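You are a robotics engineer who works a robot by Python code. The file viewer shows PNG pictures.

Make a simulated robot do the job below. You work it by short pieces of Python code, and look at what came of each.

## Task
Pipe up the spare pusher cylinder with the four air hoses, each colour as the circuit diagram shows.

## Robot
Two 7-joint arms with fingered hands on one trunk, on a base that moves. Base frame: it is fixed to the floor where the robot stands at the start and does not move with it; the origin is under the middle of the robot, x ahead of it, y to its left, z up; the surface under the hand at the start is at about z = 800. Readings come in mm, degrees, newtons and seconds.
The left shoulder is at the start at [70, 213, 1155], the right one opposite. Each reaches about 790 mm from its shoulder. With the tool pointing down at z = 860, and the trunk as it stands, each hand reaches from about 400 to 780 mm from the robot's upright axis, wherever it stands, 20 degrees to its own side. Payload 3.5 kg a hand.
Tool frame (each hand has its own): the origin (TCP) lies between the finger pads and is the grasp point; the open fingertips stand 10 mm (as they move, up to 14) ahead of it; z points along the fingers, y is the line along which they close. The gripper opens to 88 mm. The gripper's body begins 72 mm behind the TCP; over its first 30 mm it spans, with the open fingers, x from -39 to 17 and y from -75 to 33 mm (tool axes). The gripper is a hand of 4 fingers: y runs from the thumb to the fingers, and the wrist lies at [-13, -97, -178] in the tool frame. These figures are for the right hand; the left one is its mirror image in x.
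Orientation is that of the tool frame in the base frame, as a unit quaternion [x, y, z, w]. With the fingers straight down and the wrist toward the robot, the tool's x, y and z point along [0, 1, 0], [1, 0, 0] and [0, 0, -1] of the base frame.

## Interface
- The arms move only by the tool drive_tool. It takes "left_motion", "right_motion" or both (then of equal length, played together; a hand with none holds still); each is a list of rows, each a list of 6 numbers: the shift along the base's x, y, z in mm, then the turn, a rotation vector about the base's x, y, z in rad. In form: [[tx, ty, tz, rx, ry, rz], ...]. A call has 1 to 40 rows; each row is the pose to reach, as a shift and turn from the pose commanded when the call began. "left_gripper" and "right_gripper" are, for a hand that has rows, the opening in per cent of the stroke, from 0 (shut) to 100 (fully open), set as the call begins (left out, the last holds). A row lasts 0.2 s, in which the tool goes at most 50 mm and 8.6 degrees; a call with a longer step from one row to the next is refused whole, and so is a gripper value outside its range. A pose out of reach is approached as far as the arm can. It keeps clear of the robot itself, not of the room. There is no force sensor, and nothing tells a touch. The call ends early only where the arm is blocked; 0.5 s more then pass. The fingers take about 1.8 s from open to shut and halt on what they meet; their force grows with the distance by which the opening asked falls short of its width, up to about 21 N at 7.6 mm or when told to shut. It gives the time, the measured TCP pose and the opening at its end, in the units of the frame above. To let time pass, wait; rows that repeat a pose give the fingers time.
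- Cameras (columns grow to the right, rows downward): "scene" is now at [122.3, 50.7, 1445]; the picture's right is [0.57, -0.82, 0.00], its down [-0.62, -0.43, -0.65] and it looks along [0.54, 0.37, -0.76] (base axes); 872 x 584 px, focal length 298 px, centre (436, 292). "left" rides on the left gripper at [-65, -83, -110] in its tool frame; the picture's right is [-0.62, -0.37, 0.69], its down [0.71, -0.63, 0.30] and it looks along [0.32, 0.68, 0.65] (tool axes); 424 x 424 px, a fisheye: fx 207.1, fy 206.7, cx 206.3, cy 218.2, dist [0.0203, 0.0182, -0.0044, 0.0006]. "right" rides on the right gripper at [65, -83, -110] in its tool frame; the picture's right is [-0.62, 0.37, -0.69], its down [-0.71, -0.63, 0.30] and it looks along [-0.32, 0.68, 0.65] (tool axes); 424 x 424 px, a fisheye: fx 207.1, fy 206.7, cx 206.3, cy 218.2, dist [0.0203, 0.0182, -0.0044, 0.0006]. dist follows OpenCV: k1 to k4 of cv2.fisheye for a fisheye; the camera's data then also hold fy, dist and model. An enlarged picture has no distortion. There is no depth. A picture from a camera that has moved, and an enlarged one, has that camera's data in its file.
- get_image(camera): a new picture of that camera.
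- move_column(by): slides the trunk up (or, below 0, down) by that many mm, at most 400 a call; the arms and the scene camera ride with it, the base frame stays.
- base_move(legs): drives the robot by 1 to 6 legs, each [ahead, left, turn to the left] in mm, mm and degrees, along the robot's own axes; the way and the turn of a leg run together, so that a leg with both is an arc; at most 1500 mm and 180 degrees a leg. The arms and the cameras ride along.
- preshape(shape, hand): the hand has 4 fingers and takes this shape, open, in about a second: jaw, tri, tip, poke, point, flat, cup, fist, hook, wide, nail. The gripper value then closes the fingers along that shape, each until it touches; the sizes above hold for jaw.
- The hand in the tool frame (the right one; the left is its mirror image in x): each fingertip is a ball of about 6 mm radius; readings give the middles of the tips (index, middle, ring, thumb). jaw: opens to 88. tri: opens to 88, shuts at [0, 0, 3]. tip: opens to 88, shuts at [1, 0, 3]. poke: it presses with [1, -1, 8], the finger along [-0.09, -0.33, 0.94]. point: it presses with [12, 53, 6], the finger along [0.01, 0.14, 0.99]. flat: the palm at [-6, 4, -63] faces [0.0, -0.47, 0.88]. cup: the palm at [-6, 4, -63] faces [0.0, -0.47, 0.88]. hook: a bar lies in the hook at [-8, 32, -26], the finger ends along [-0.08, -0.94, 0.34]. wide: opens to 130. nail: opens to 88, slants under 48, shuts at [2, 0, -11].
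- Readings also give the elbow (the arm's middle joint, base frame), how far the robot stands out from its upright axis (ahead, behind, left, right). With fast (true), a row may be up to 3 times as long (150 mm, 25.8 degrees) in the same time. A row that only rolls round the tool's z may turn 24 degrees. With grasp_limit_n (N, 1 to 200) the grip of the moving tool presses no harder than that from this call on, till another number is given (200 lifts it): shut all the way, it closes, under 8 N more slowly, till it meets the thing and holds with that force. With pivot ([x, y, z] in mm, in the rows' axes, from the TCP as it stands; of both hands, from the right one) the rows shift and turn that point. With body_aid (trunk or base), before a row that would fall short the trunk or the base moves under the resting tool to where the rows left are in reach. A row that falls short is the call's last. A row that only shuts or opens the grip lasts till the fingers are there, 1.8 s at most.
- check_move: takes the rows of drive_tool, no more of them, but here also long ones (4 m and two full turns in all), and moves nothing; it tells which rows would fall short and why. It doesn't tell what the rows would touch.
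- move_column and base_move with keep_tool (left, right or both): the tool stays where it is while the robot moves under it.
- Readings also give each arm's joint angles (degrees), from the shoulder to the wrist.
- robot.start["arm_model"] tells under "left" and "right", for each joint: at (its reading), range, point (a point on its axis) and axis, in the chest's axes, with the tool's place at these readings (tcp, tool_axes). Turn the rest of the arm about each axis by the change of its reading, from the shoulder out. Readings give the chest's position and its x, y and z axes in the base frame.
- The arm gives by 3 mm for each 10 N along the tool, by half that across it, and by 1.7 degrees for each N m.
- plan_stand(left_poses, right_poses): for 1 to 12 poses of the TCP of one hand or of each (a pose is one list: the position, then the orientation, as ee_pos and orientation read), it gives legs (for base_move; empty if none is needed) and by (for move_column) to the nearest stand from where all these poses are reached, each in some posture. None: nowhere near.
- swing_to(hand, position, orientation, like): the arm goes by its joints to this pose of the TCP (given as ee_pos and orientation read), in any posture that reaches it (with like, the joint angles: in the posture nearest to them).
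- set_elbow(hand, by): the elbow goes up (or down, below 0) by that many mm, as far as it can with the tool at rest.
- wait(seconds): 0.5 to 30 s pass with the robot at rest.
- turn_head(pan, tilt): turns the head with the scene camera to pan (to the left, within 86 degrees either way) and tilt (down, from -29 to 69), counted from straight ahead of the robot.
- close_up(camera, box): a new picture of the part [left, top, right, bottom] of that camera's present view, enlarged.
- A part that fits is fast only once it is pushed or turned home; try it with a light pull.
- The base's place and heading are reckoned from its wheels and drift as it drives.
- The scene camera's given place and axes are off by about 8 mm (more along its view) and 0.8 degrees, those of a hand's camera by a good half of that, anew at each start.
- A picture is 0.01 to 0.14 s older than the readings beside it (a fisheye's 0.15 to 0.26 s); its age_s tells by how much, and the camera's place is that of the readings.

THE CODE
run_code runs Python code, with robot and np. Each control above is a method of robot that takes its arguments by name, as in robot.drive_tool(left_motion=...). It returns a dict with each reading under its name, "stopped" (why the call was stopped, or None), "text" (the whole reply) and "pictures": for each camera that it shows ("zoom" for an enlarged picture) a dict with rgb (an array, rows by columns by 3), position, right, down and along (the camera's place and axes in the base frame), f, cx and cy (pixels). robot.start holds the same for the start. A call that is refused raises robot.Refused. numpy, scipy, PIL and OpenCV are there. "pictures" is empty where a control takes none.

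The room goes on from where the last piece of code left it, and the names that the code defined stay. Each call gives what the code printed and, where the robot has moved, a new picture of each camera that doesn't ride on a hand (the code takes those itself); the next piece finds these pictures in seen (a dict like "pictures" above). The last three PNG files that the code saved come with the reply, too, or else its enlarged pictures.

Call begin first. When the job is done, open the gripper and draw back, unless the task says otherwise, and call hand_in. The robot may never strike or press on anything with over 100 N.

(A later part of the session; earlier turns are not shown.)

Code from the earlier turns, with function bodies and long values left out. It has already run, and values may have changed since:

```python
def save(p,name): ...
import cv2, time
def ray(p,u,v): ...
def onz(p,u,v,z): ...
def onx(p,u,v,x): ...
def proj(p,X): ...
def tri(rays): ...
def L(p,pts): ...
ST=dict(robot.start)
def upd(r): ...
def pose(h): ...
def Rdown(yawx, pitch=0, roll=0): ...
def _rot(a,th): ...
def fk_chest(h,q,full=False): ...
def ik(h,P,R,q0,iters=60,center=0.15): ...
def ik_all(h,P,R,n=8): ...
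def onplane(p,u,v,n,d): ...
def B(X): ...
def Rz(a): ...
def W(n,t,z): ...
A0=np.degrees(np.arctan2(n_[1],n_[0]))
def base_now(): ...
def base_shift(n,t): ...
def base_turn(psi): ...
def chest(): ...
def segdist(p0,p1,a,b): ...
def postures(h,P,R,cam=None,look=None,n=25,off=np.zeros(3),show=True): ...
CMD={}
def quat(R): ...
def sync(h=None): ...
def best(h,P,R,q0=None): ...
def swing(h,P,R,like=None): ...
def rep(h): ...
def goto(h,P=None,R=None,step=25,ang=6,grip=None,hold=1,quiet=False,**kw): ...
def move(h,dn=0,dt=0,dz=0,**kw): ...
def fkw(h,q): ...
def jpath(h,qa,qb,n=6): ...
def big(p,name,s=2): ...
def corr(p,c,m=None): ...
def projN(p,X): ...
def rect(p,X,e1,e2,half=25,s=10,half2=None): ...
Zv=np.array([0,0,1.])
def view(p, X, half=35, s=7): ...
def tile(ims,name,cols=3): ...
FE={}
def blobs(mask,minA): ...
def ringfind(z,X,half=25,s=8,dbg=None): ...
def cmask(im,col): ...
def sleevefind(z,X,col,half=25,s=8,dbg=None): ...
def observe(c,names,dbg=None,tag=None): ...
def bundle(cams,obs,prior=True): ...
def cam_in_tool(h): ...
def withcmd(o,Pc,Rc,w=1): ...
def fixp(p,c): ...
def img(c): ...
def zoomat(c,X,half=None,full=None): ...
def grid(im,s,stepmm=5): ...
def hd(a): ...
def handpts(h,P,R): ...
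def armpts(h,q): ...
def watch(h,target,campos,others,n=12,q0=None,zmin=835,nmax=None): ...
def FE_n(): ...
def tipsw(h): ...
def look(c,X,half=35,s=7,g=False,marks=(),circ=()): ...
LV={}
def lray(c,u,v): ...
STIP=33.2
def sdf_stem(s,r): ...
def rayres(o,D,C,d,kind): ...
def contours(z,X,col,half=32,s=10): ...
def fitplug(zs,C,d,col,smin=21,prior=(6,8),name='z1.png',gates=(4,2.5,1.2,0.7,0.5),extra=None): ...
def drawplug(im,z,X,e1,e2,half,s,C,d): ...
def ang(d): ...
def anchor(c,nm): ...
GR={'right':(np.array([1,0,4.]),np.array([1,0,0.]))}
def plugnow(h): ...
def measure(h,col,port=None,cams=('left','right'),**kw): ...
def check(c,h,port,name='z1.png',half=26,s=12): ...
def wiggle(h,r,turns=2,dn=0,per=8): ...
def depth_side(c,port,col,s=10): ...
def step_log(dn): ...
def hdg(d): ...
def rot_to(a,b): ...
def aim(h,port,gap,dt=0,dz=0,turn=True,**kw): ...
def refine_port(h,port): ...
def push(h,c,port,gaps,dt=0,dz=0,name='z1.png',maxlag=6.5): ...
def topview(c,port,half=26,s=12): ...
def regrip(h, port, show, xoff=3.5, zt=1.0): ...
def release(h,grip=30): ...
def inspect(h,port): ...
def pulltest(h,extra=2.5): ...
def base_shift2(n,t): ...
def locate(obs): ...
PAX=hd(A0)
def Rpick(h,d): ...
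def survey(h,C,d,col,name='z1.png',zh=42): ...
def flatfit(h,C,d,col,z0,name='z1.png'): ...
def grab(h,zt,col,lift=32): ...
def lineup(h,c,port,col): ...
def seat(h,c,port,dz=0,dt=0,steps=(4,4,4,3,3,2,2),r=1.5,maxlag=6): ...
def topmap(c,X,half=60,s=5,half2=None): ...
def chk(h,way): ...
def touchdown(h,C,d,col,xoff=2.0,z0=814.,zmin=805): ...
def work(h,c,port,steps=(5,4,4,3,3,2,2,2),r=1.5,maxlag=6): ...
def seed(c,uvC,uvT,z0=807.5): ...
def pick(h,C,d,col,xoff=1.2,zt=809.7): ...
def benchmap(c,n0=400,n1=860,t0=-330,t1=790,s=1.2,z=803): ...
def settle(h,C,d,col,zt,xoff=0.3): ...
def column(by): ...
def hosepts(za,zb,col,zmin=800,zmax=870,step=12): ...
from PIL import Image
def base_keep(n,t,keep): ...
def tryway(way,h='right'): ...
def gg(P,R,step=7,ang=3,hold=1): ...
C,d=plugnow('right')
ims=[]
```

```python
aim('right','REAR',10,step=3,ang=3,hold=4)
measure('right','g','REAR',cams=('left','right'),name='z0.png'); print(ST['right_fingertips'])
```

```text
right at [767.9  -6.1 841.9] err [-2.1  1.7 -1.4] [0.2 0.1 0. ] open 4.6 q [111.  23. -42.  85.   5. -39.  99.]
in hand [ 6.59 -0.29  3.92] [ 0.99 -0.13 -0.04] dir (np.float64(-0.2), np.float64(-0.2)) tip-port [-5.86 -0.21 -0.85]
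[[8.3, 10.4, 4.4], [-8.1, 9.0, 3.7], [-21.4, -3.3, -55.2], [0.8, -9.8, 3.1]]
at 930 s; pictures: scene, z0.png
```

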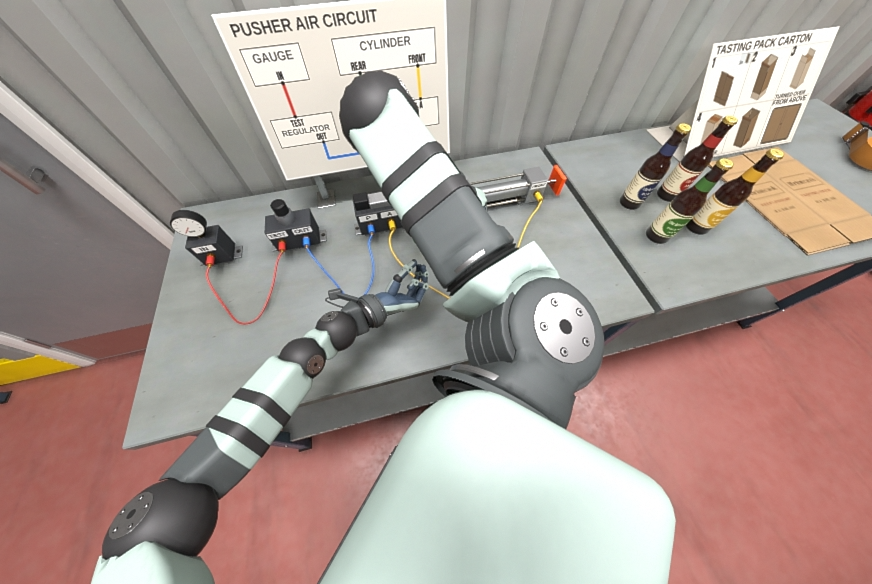

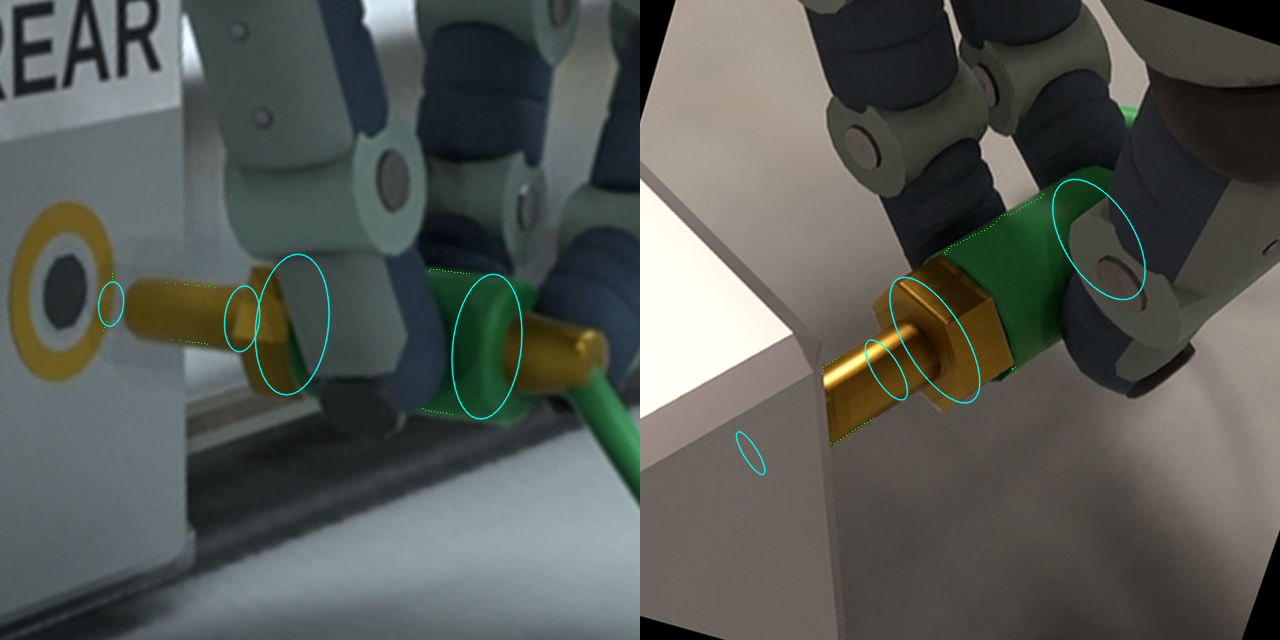

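```python
c_,d_=GR['right']; GR['right']=(c_-4.1*d_,d_); print(GR['right'])
aim('right','REAR',2,step=4,hold=3); check('left','right','REAR'); print(ST['right_fingertips'])
```

```text
(array([2.53, 0.23, 4.09]), array([ 0.99, -0.13, -0.04]))
right at [776.1  -6.9 842.7] err [-1.8  0.8 -1.3] [ 0.2  0.  -0.4] open 4.6 q [110.  24. -42.  83.   5. -40.  99.]
[[8.3, 10.4, 4.4], [-8.1, 9.0, 3.7], [-21.4, -3.3, -55.2], [0.8, -9.8, 3.1]]
at 931 s; pictures: scene, z1.png
```

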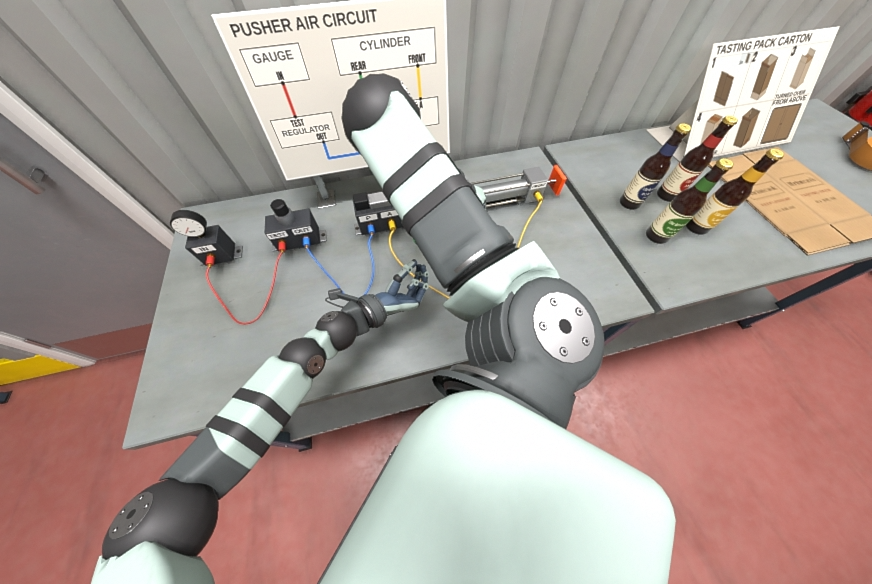

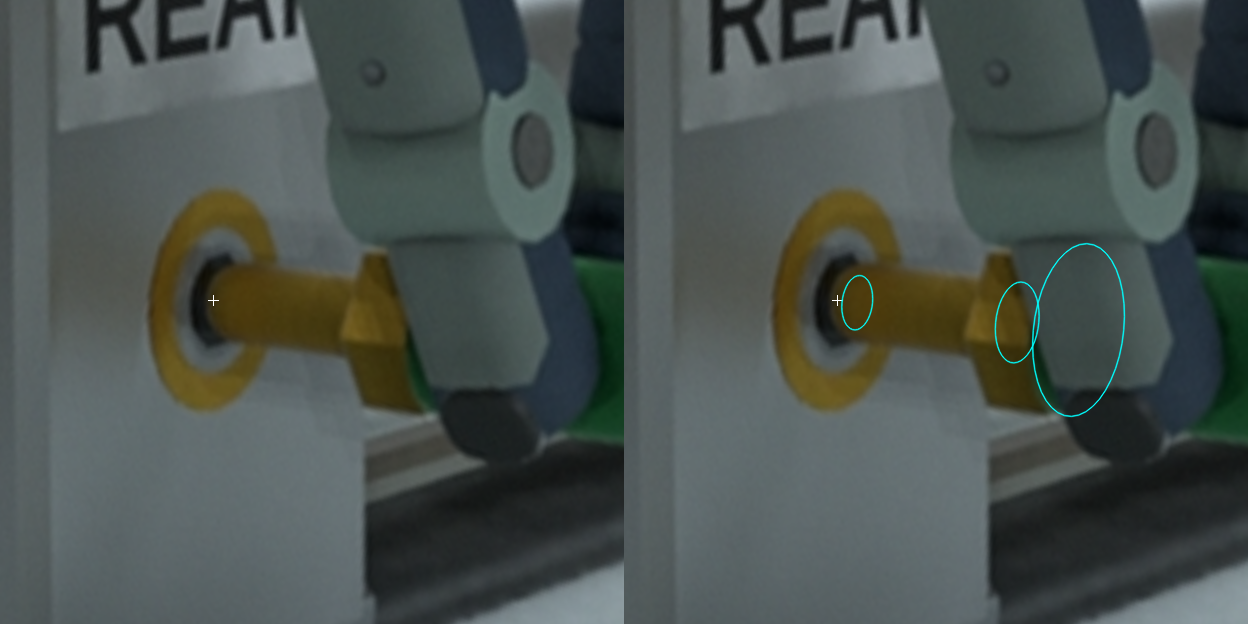

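```python
aim('right','REAR',-5,dz=0.2,step=2.5,hold=3); check('left','right','REAR'); print(ST['right_fingertips'])
```

```text
right at [782.3  -8.1 842.7] err [-2.6 -0.4 -1.5] [ 0.1  0.4 -0.5] open 4.0 q [110.  24. -42.  80.   5. -42.  99.]
[[8.3, 10.4, 4.4], [-4.7, 9.1, 3.3], [-21.4, -3.3, -55.2], [2.4, -10.3, 3.2]]
at 933 s; pictures: scene, z1.png
```

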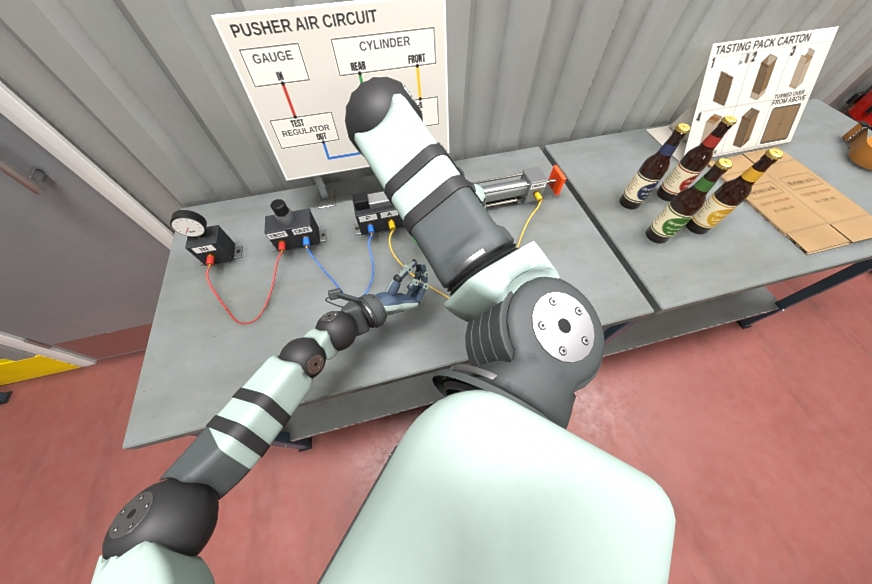

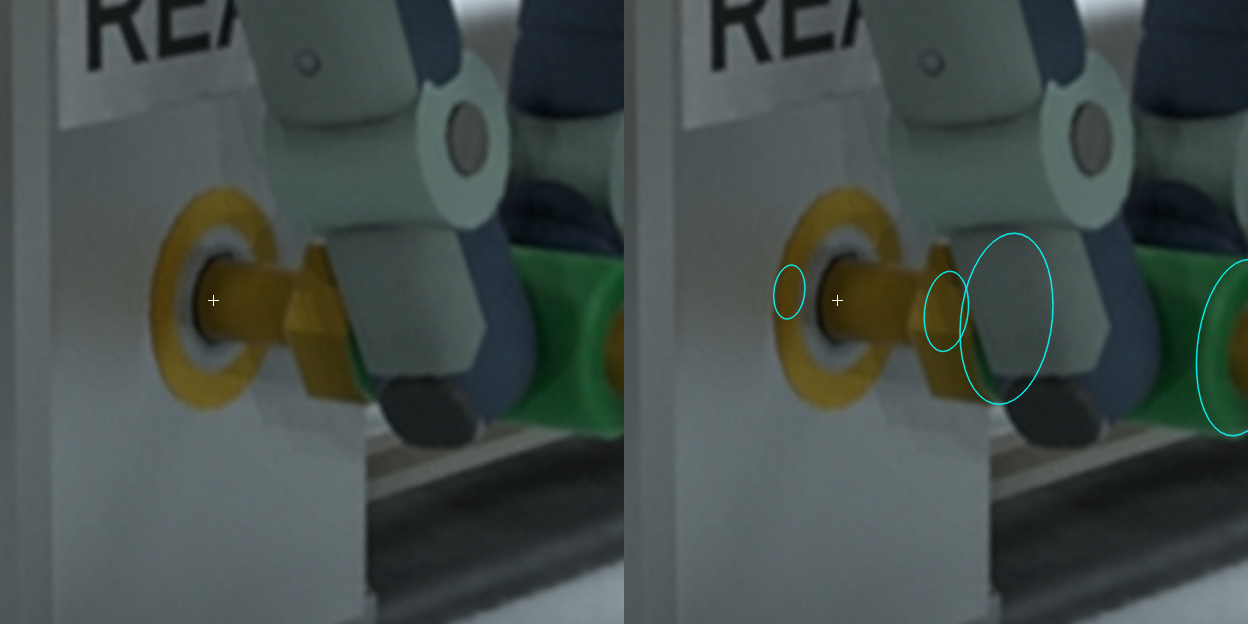

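```python
work('right','left','REAR',steps=(4,4,3,3,2,2,2),r=2.0,maxlag=7)
```

```text
right at [784.6  -6.4 843.5] err [-4.3  1.4 -0.7] [ 0.1  0.4 -0.5] open 3.9 q [109.  24. -42.  79.   5. -43.  99.]
right at [784.8  -7.1 844. ] err [-8.1  0.6 -0.2] [-0.2  0.6 -0.5] open 3.9 q [109.  25. -41.  78.   5. -44.  98.]
[[8.3, 10.4, 4.4], [-5.1, 8.3, 2.7], [-21.4, -3.3, -55.2], [2.4, -10.3, 3.2]]
at 937 s; pictures: scene, z1.png
```

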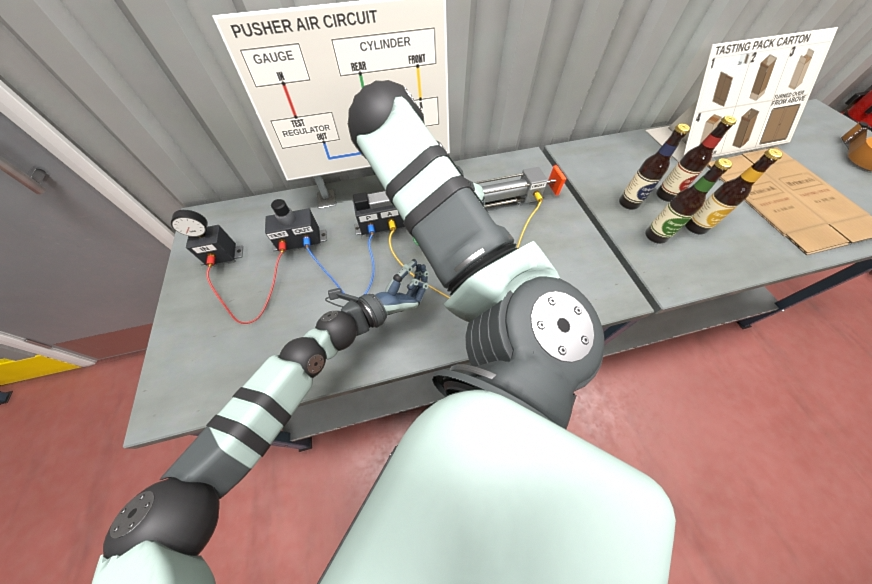

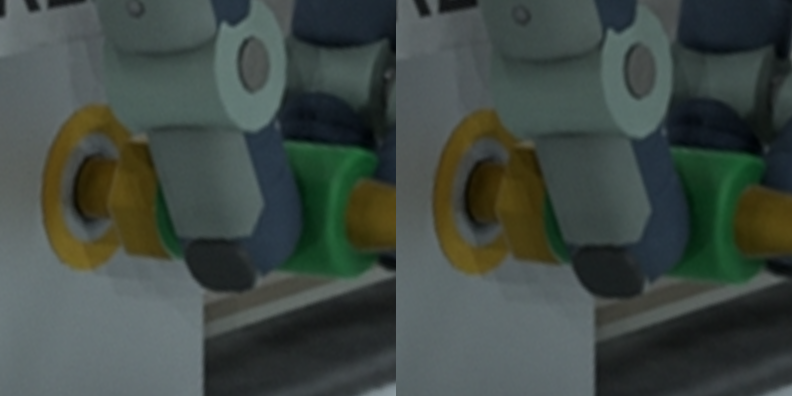

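```python
move('right',dn=-4.5,step=3,hold=2)
def straight(depth,port='REAR',half=30,s=11,yaw=0,pitch=0):
    d=hd(A0+yaw)*np.cos(np.radians(pitch))+Zv*np.sin(np.radians(pitch)); C=FE[port]-(STIP-depth)*d; ims=[]
    for c in ('left','right'):
        X=FE[port]-20*PAX; im=look(c,X,half,s); L_=LV[c]; drawplug(im,L_['z'],X,L_['e1'],L_['e2'],half,s,C,d); ims.append(im)
    return ims
anchor('left','REAR') if False else None
tile(straight(7.5),'z0.png'); print(ST['right_fingertips'])
```

```text
right at [784.6  -6.9 844.2] err [-3.8  0.9  0. ] [-0.   0.1 -0.3] open 3.9 q [109.  24. -42.  79.   5. -43.  98.]
[[8.3, 10.4, 4.4], [-5.1, 8.3, 2.7], [-21.4, -3.3, -55.2], [2.4, -10.3, 3.2]]
at 938 s; pictures: scene, z0.png
```

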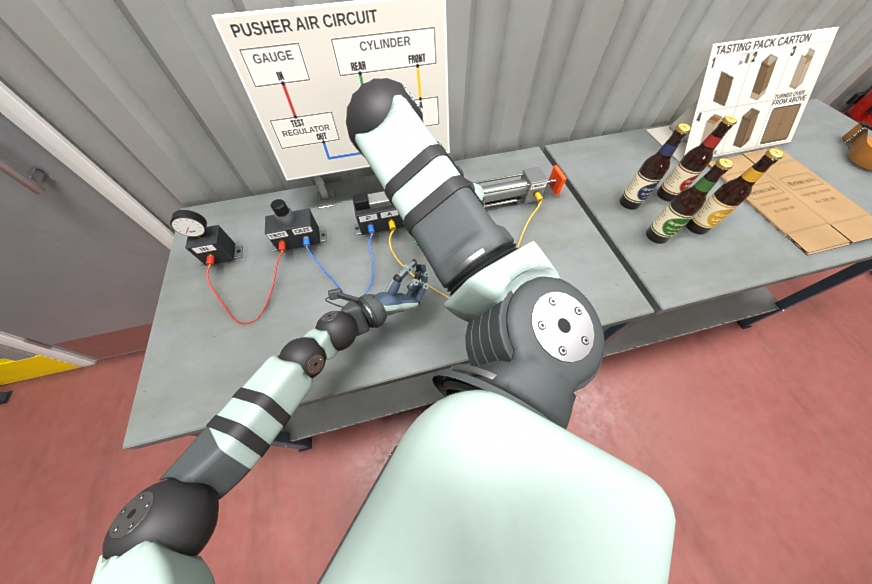

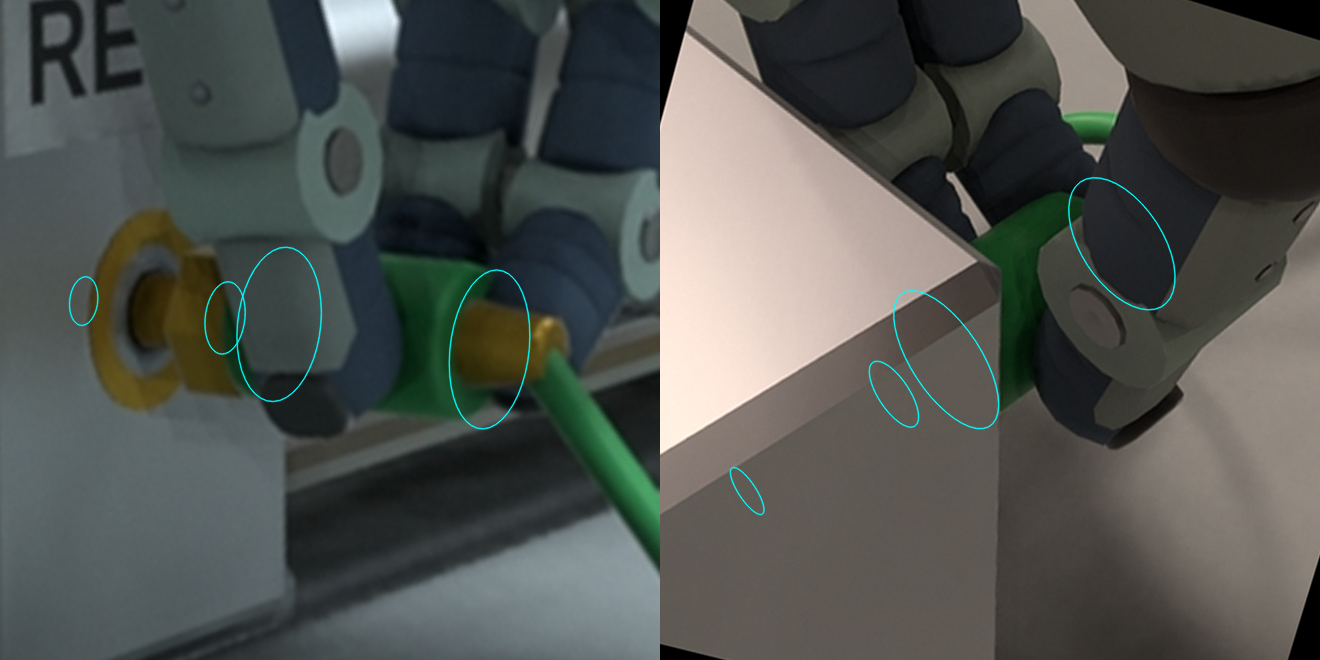

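```python
move('right',dz=-0.9,hold=1,quiet=True)
ims=[]
def lagn(): return B(pose('right')[0]-CMD['right'][0])[0]
for k in range(6):
    dn=float(np.clip(7+lagn(),0,3))
    wiggle('right',2.3,turns=1,dn=dn); ims.append(look('left',FE['REAR']-14*PAX,22,9))
print(ST['right_fingertips']); tile(ims,'z1.png',3)
```

```text
right at [785.   -6.9 843.5] err [-6.4  0.8  0.2] [-0.2  0.5 -0.4] open 3.9 q [109.  25. -41.  78.   6. -43.  98.]
right at [787.5  -5.5 842.1] err [-4.5  2.3 -1.2] [-0.3  0.5 -0.5] open 3.8 q [109.  25. -41.  78.   6. -44.  98.]
right at [787.2  -7.6 842.2] err [-7.3  0.1 -1.1] [-0.2  0.6 -0.5] open 3.9 q [108.  25. -41.  77.   6. -44.  98.]
right at [787.4  -7.5 842.5] err [-7.1  0.3 -0.8] [-0.2  0.5 -0.6] open 3.8 q [109.  25. -41.  77.   6. -44.  98.]
right at [787.6  -6.8 842.6] err [-6.8  0.9 -0.7] [-0.2  0.7 -0.5] open 3.6 q [109.  25. -41.  78.   6. -44.  98.]
right at [788.7  -6.8 842.8] err [-6.   1.  -0.5] [-0.2  0.5 -0.4] open 3.6 q [109.  25. -41.  77.   6. -44.  98.]
[[9.1, 10.0, 2.9], [-5.1, 8.3, 2.7], [-21.4, -3.3, -55.2], [2.3, -10.6, 2.9]]
at 953 s; pictures: scene, z1.png
```

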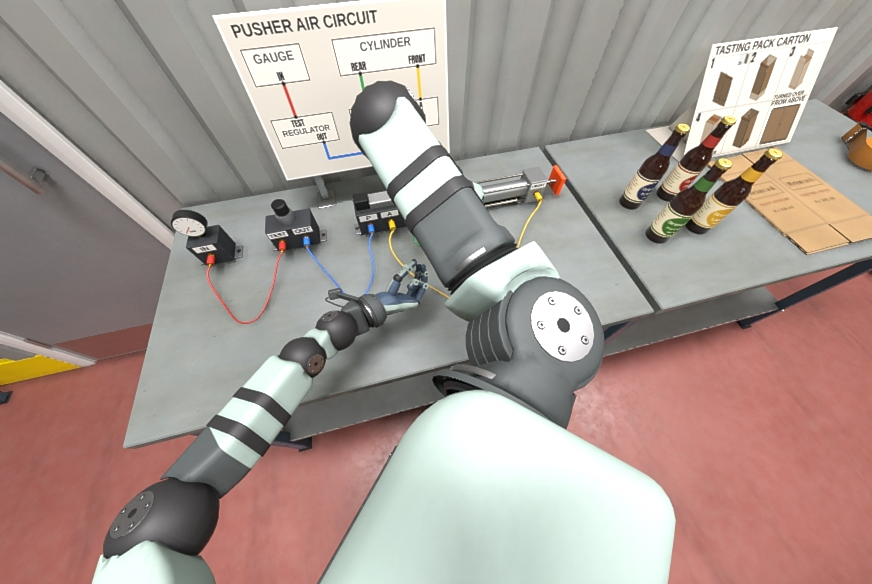

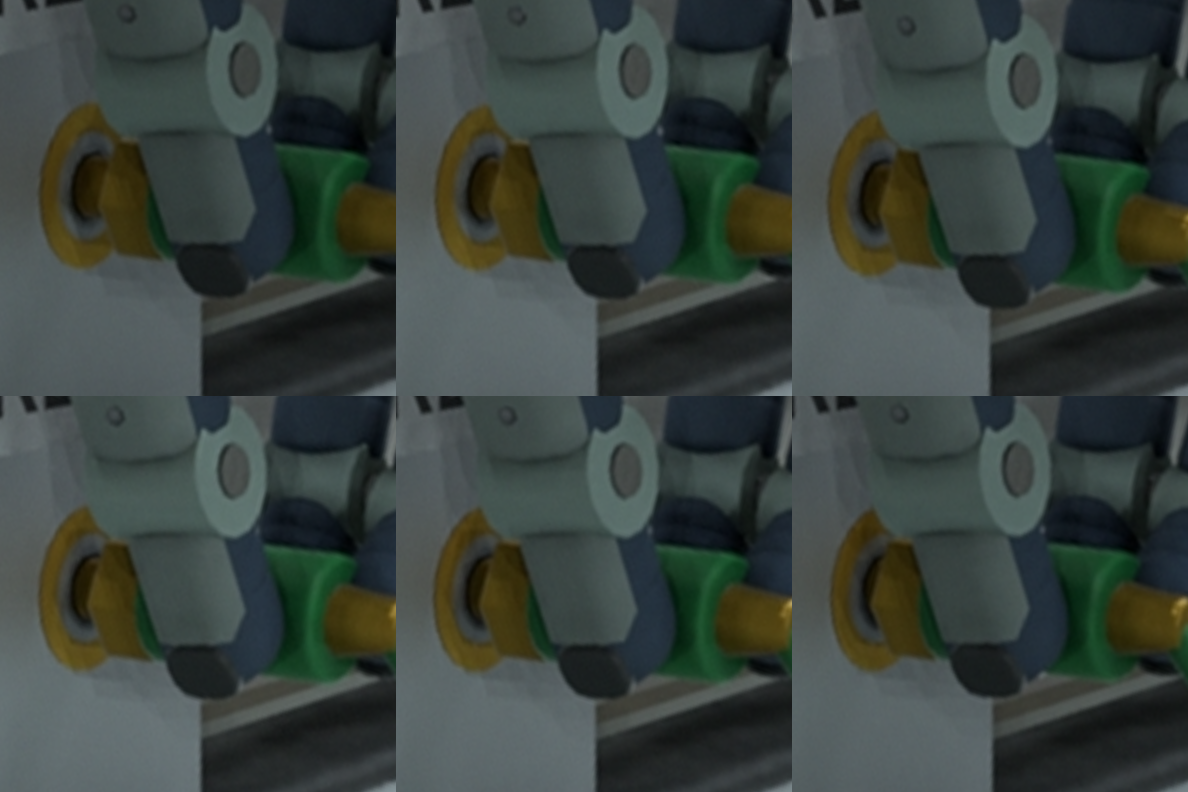

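```python
P,R=CMD['right']; print('hand heading',hdg(R[:,0])-A0, 'tips',ST['right_fingertips'])
a=straight(12.5)
ims=[]
for k in range(2):
    P,R=CMD['right']; Cc=P+R@np.array([1.,0,2.5]); Rr=Rz(3.5)
    goto('right',Cc+Rr@(P-Cc),Rr@R,ang=1.5,hold=1)
    for j in range(2):
        dn=float(np.clip(7+lagn(),0,3))
        wiggle('right',2.3,turns=1,dn=dn); ims.append(look('left',FE['REAR']-14*PAX,22,9))
print(ST['right_fingertips']); tile(ims,'z1.png',4); tile(a,'z0.png')
```

```text
hand heading -7.350187694662077 tips [[9.1, 10.0, 2.9], [-5.1, 8.3, 2.7], [-21.4, -3.3, -55.2], [2.3, -10.6, 2.9]]
(camera off its command by [-3.9 -0.8 -1.4] )
right at [788.5  -7.1 842.8] err [-6.1  0.7 -0.5] [-0.2  0.7 -0.7] open 3.6 q [109.  25. -41.  79.   6. -41.  96.]
right at [789.1  -7.7 842.3] err [-6.4  0.1 -1. ] [-0.1  0.6 -0.6] open 3.8 q [109.  25. -41.  79.   6. -41.  95.]
right at [790.   -7.  843.4] err [-6.1  0.8  0.1] [-0.1  0.6 -0.6] open 3.8 q [109.  25. -41.  79.   6. -41.  95.]
right at [790.6  -6.9 842.9] err [-5.5  0.9 -0.4] [-0.3  0.5 -0.8] open 3.2 q [109.  23. -43.  81.   4. -38.  94.]
right at [791.8  -6.8 841.2] err [-5.8  1.  -2.1] [-0.3  0.6 -0.7] open 3.2 q [109.  23. -43.  80.   4. -38.  94.]
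right at [792.2  -6.7 841.2] err [-6.6  1.2 -2.1] [-0.2  0.6 -0.7] open 3.2 q [109.  24. -43.  80.   4. -39.  94.]
[[8.5, 10.5, 4.5], [-6.3, 5.5, 3.3], [-21.4, -3.3, -55.2], [1.7, -8.3, 2.6]]
at 964 s; pictures: scene, z1.png, z0.png
```

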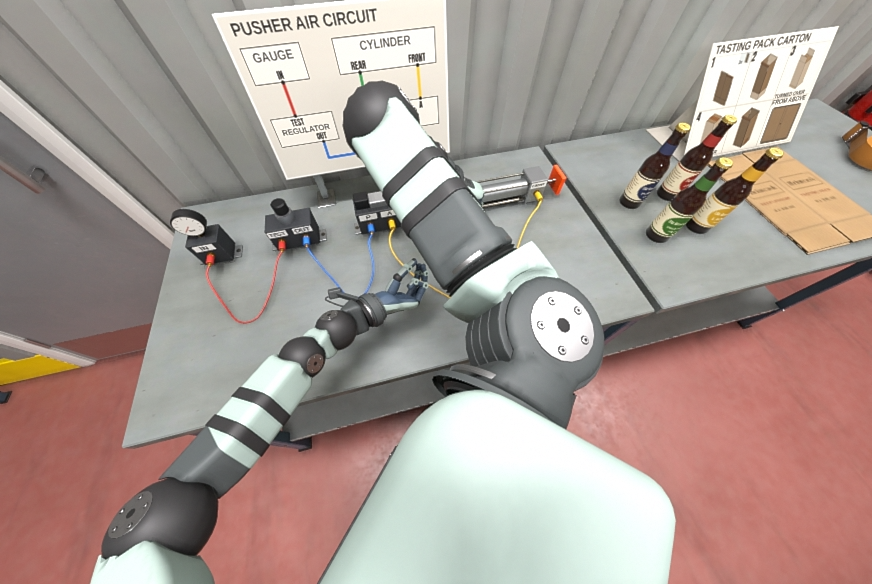

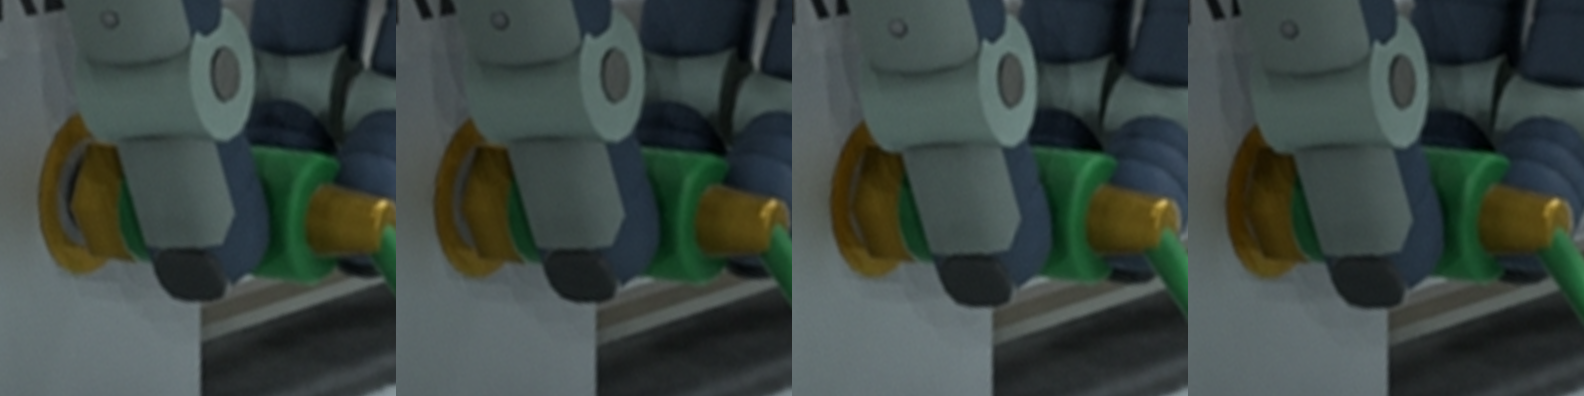

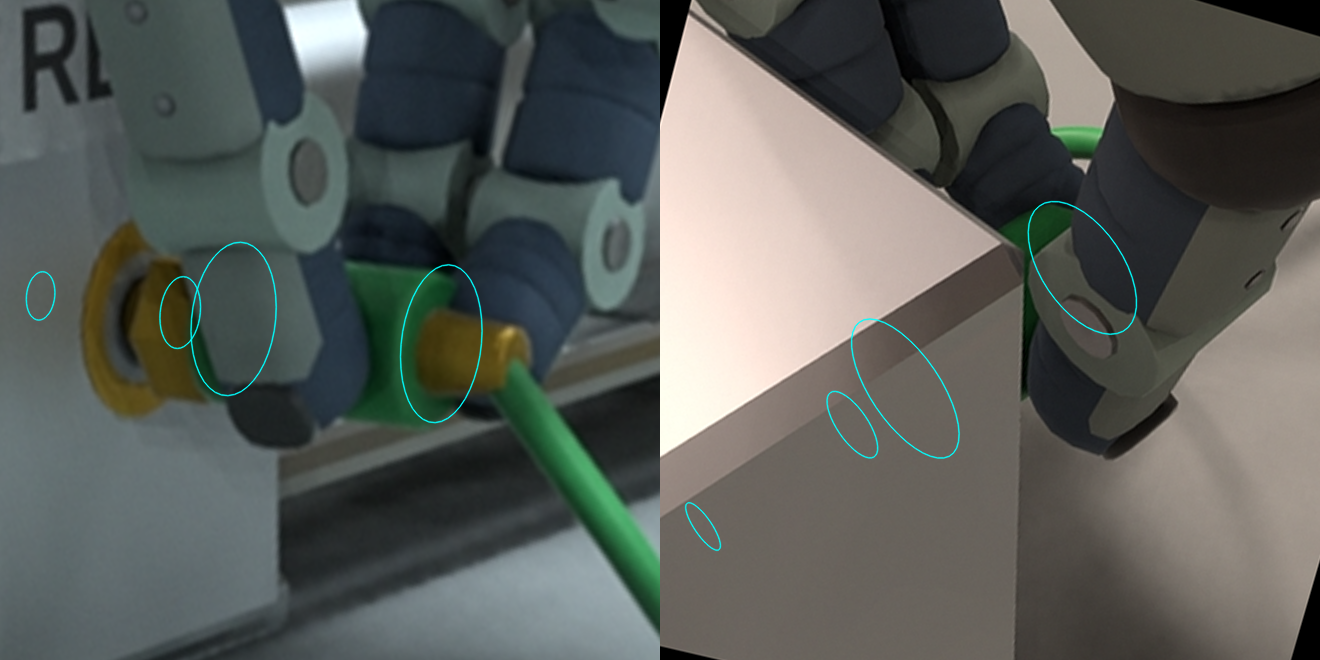

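```python
ims=[]
for j in range(2):
    dn=float(np.clip(7.2+lagn(),0,2))
    wiggle('right',1.8,turns=1,dn=dn); ims.append(look('left',FE['REAR']-14*PAX,22,9))
pulltest('right',2); ims.append(look('left',FE['REAR']-14*PAX,22,9)); rep('right')
print(ST['right_fingertips']); tile(ims,'z1.png',3)
```

```text
right at [792.3  -6.6 841.1] err [-7.1  1.2 -2.2] [-0.3  0.7 -0.8] open 3.2 q [108.  24. -43.  80.   4. -39.  94.]
right at [792.3  -6.6 841.1] err [-7.2  1.2 -2.2] [-0.2  0.7 -0.8] open 3.1 q [109.  24. -43.  80.   4. -39.  94.]
right at [789.9  -6.5 842.7] err [ 0.6  1.4 -0.6] [-0.1  0.  -0.3] open 3.1 q [110.  23. -43.  83.   4. -36.  94.]
right at [790.   -6.6 842.6] err [-1.3  1.2 -0.7] [-0.1  0.  -0.3] open 3.1 q [110.  23. -43.  82.   4. -37.  94.]
[[9.1, 11.7, 3.5], [-4.8, 5.8, 3.4], [-21.4, -3.3, -55.2], [2.8, -9.3, 3.1]]
at 971 s; pictures: scene, z1.png
```

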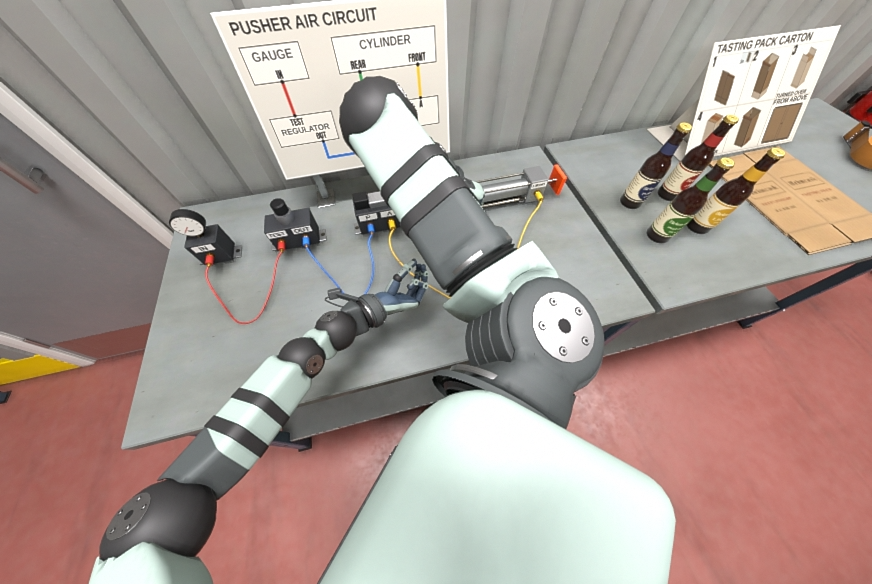

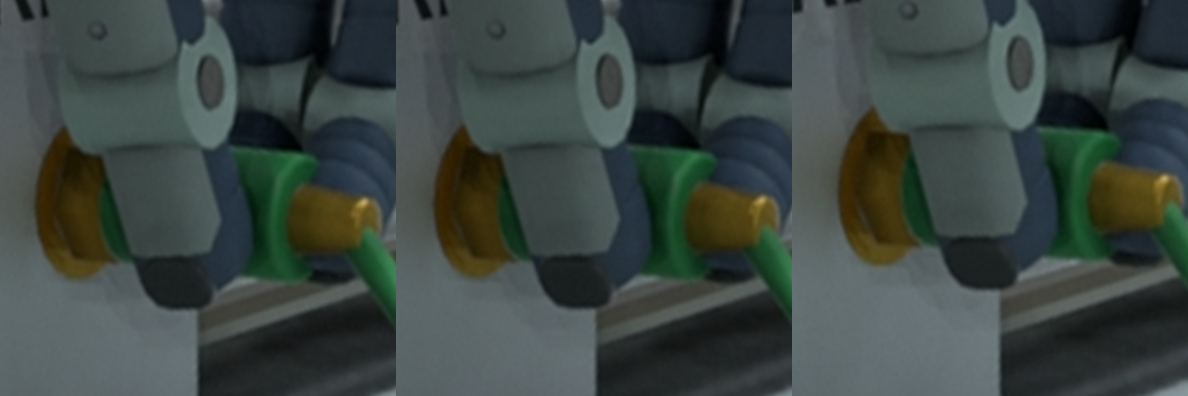

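```python
release('right',27)
a=inspect('right','REAR'); rep('right')
b=look('left',FE['REAR']-14*PAX,26,10)
Image.fromarray(a).save('z0.png'); Image.fromarray(b).save('z1.png')
```

```text
right at [739.7 -55.5 875.3] err [-0.7  2.8  0.5] [-0.1  0.2  0.1] open 23.9 q [119.  22. -51. 100.   2. -23.  89.]
at 976 s; pictures: scene, z0.png, z1.png
```

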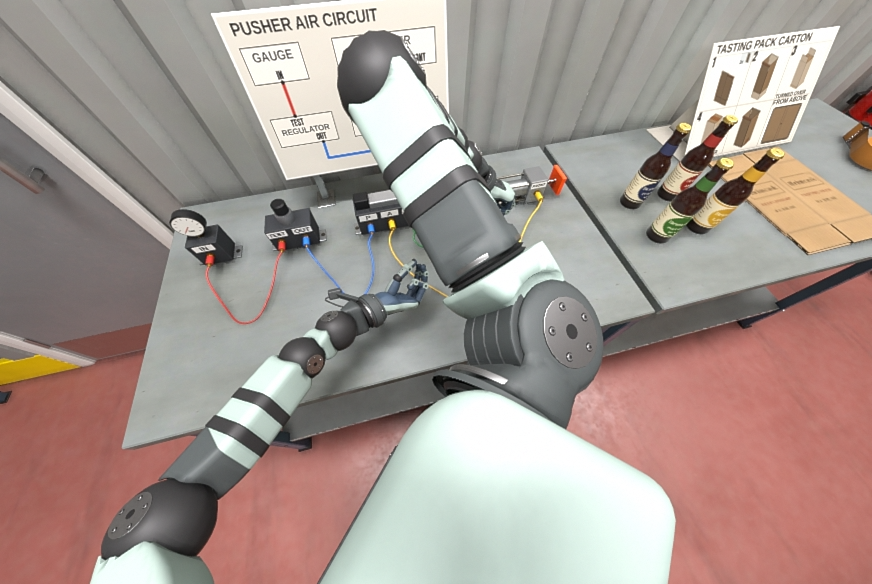

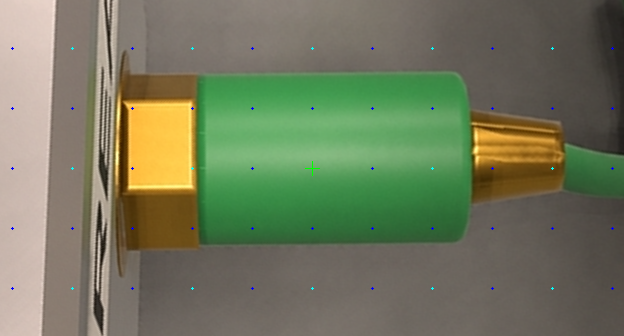

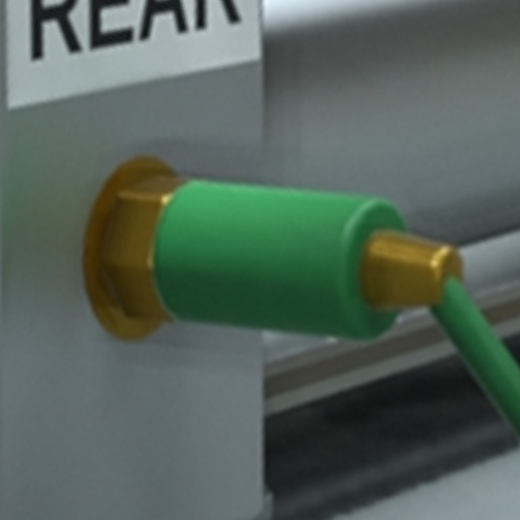

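```python
ql0=np.array([78,19,80,67,14,-56,92.]); Pl0,Rl0,_=fkw('left',ql0); goto('left',Pl0,Rl0,step=25,ang=5,hold=1)
def insp2(port,dz=50):
    P=FE[port]+W(-75-2,-50,dz); R=Rdown(A0)
    goto('right',P,R,step=25,hold=3,quiet=True)
    e=np.linalg.norm(pose('right')[0]-P)
    if e>6: print(port,'short',e); sync('right')
    im=look('right',FE[port]-15*PAX,28,7); cv2.putText(im,port,(5,25),0,0.8,(255,255,255),2); return im
move('right',dz=15,hold=0,quiet=True)
for p in ['FRONT','B','A','P']: chk('right',[(FE[p]+W(-77,-50,50),Rdown(A0))])
```

```text
left at [555.8 496.7 957.8] err [-0.4  1.3  0.3] [-0.3 -0.1 -0.1] open 6.1 q [ 78.  19.  79.  67.  13. -56.  93.]
every row is in reach
every row is in reach
every row is in reach
every row is in reach
at 980 s; pictures: scene
```

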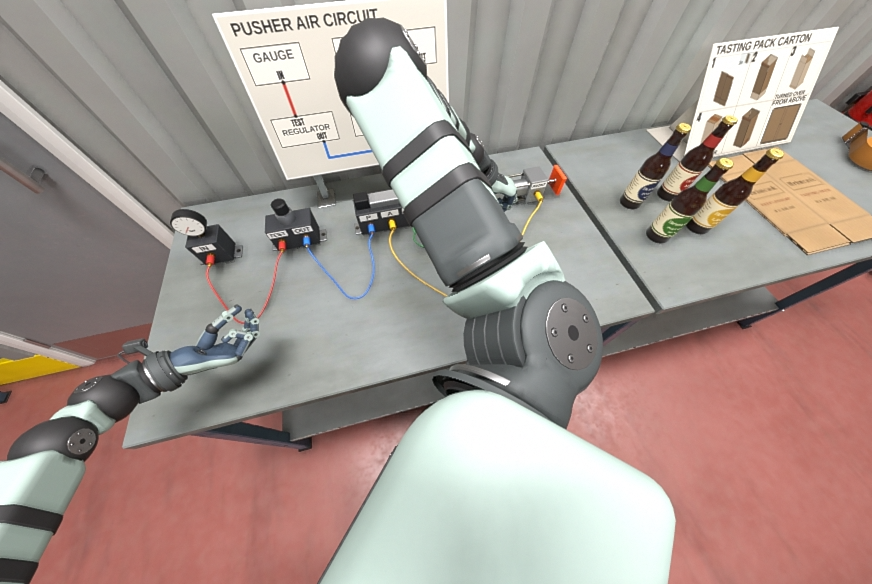

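```python
ims=[insp2(p) for p in ['FRONT','B','A','P']]; rep('right')
tile(ims,'z0.png',4)
chk('right',[(FE['OUT']+W(-77,-60,60),Rdown(A0))])
```

```text
right at [740.6 209.5 889.5] err [-1.8  1.9 -0.1] [-0.1  0.2 -0. ] open 23.9 q [119.  -2. -28.  90.  10. -51. 111.]
every row is in reach
at 989 s; pictures: scene, z0.png
```

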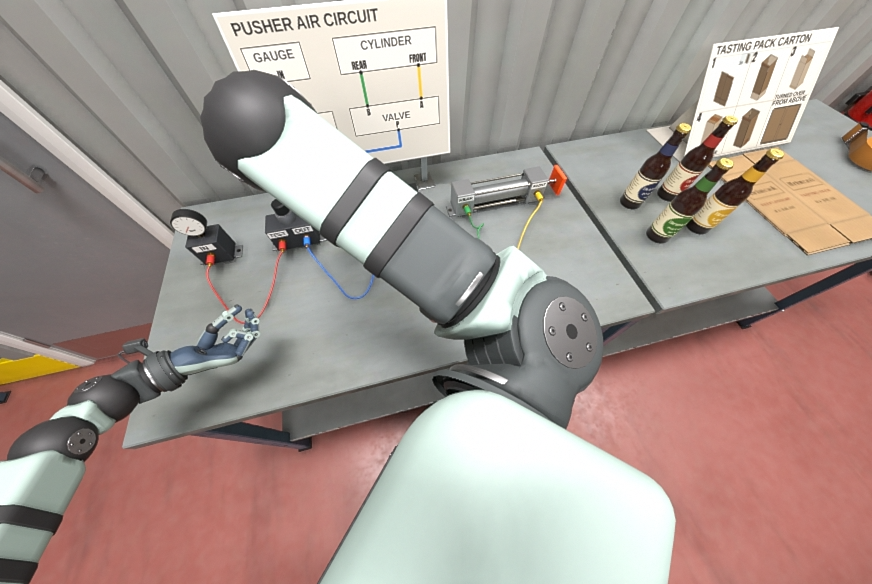

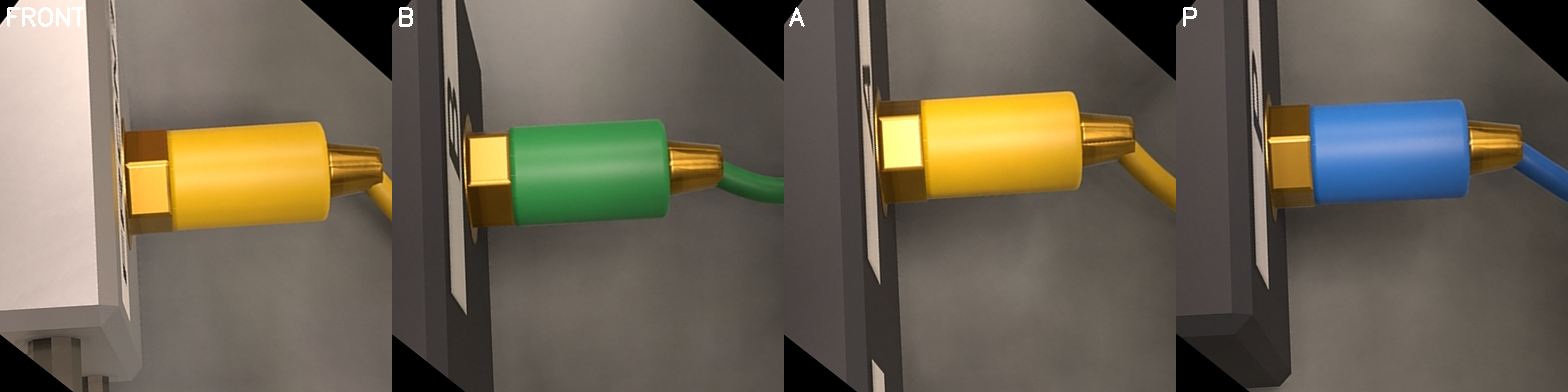

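```python
way=[(W(690,150,960),Rdown(A0+20)),(W(600,40,980),Rdown(A0+60))]
tryway(way)
for P,R in way: gg(P,R,step=25,ang=6,hold=1)
ims=[]
for c in ('scene','left'):
    for p in ('IN','TEST','OUT'):
        try:
            im=look(c,FE[p]-10*PAX,32,6); cv2.putText(im,p,(5,25),0,0.8,(255,255,255),2); ims.append(im)
        except Exception as e: print(c,p,e)
tile(ims,'z0.png',3)
```

```text
right hand would fall short: row 5, 6 (row 5: joint 4 at its end (1 is at the shoulder); short by 6.0 mm and 2.0 degrees; the last pose is in reach with the trunk moved by -150.0 mm; with body_aid the robot looks for a place from which the rows are in reach)
right at [688.8 152.3 960. ] err [-1.2  2.3  0. ] [ 0.   0.4 -0. ] open 23.9 q [136. -12. -37. 120.   5. -29.  91.]
right at [632.8  82.7 972.4] err [32.8 42.7 -7.6] [ -0.1  -0.1 -15.1] open 23.9 q [148.  -9. -44. 144.   3.   5.  58.]
left IN 'NoneType' object is not subscriptable
at 993 s; pictures: scene, z0.png
```

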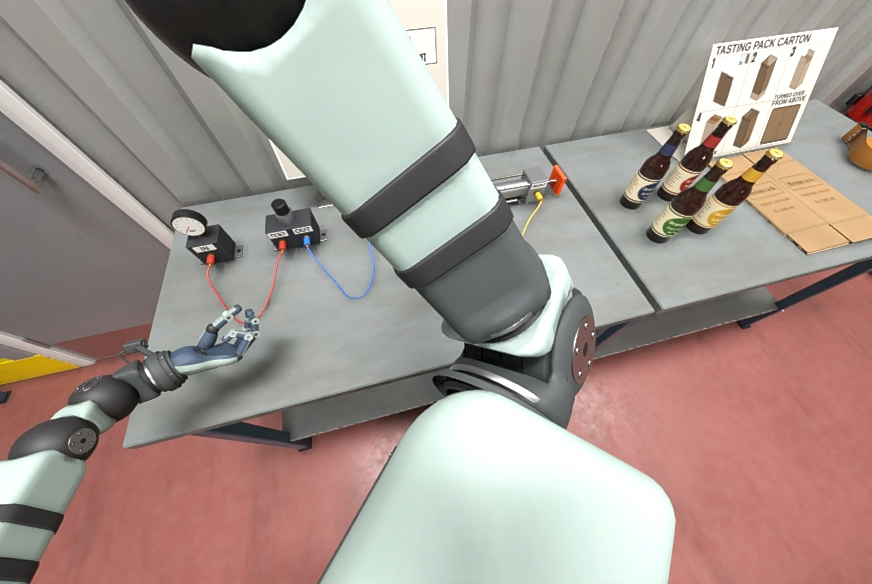

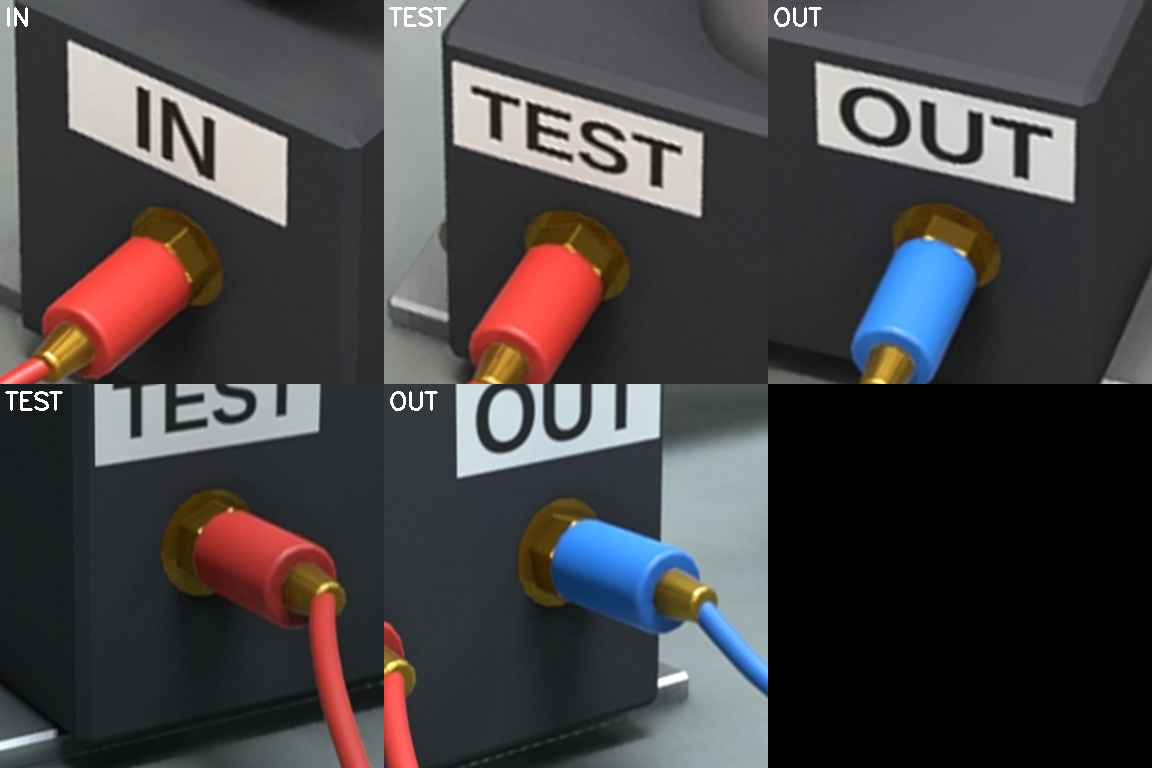

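```python
sync()
gg(W(670,0,975),Rdown(A0+70),step=20,ang=5,hold=1)
goto('right',grip=100,hold=5,quiet=True); goto('left',grip=100,hold=5,quiet=True)
r=base_shift(-40,214); print(r.get('stopped'), base_now()); sync(); rep('right'); rep('left')
r=upd(robot.turn_head(pan=-45,tilt=42))
big(img('scene'),'s.png')
```

```text
right at [670.7   0.3 975.1] err [0.7 0.3 0.1] [-0.2  0.  -0. ] open 23.9 q [156.  14. -70. 137. -18.  16.   2.]
None (array([-45.94, 209.49]), np.float64(44.975797158781674))
right at [510.3   1.  975.3] err [0. 0. 0.] [0. 0. 0.] open 84.5 q [156.  13. -70. 137. -18.  16.   3.]
left at [397.  497.7 955.9] err [0. 0. 0.] [0. 0. 0.] open 82.6 q [ 78.  19.  79.  67.  13. -56.  93.]
at 1007 s; pictures: scene, s.png
```

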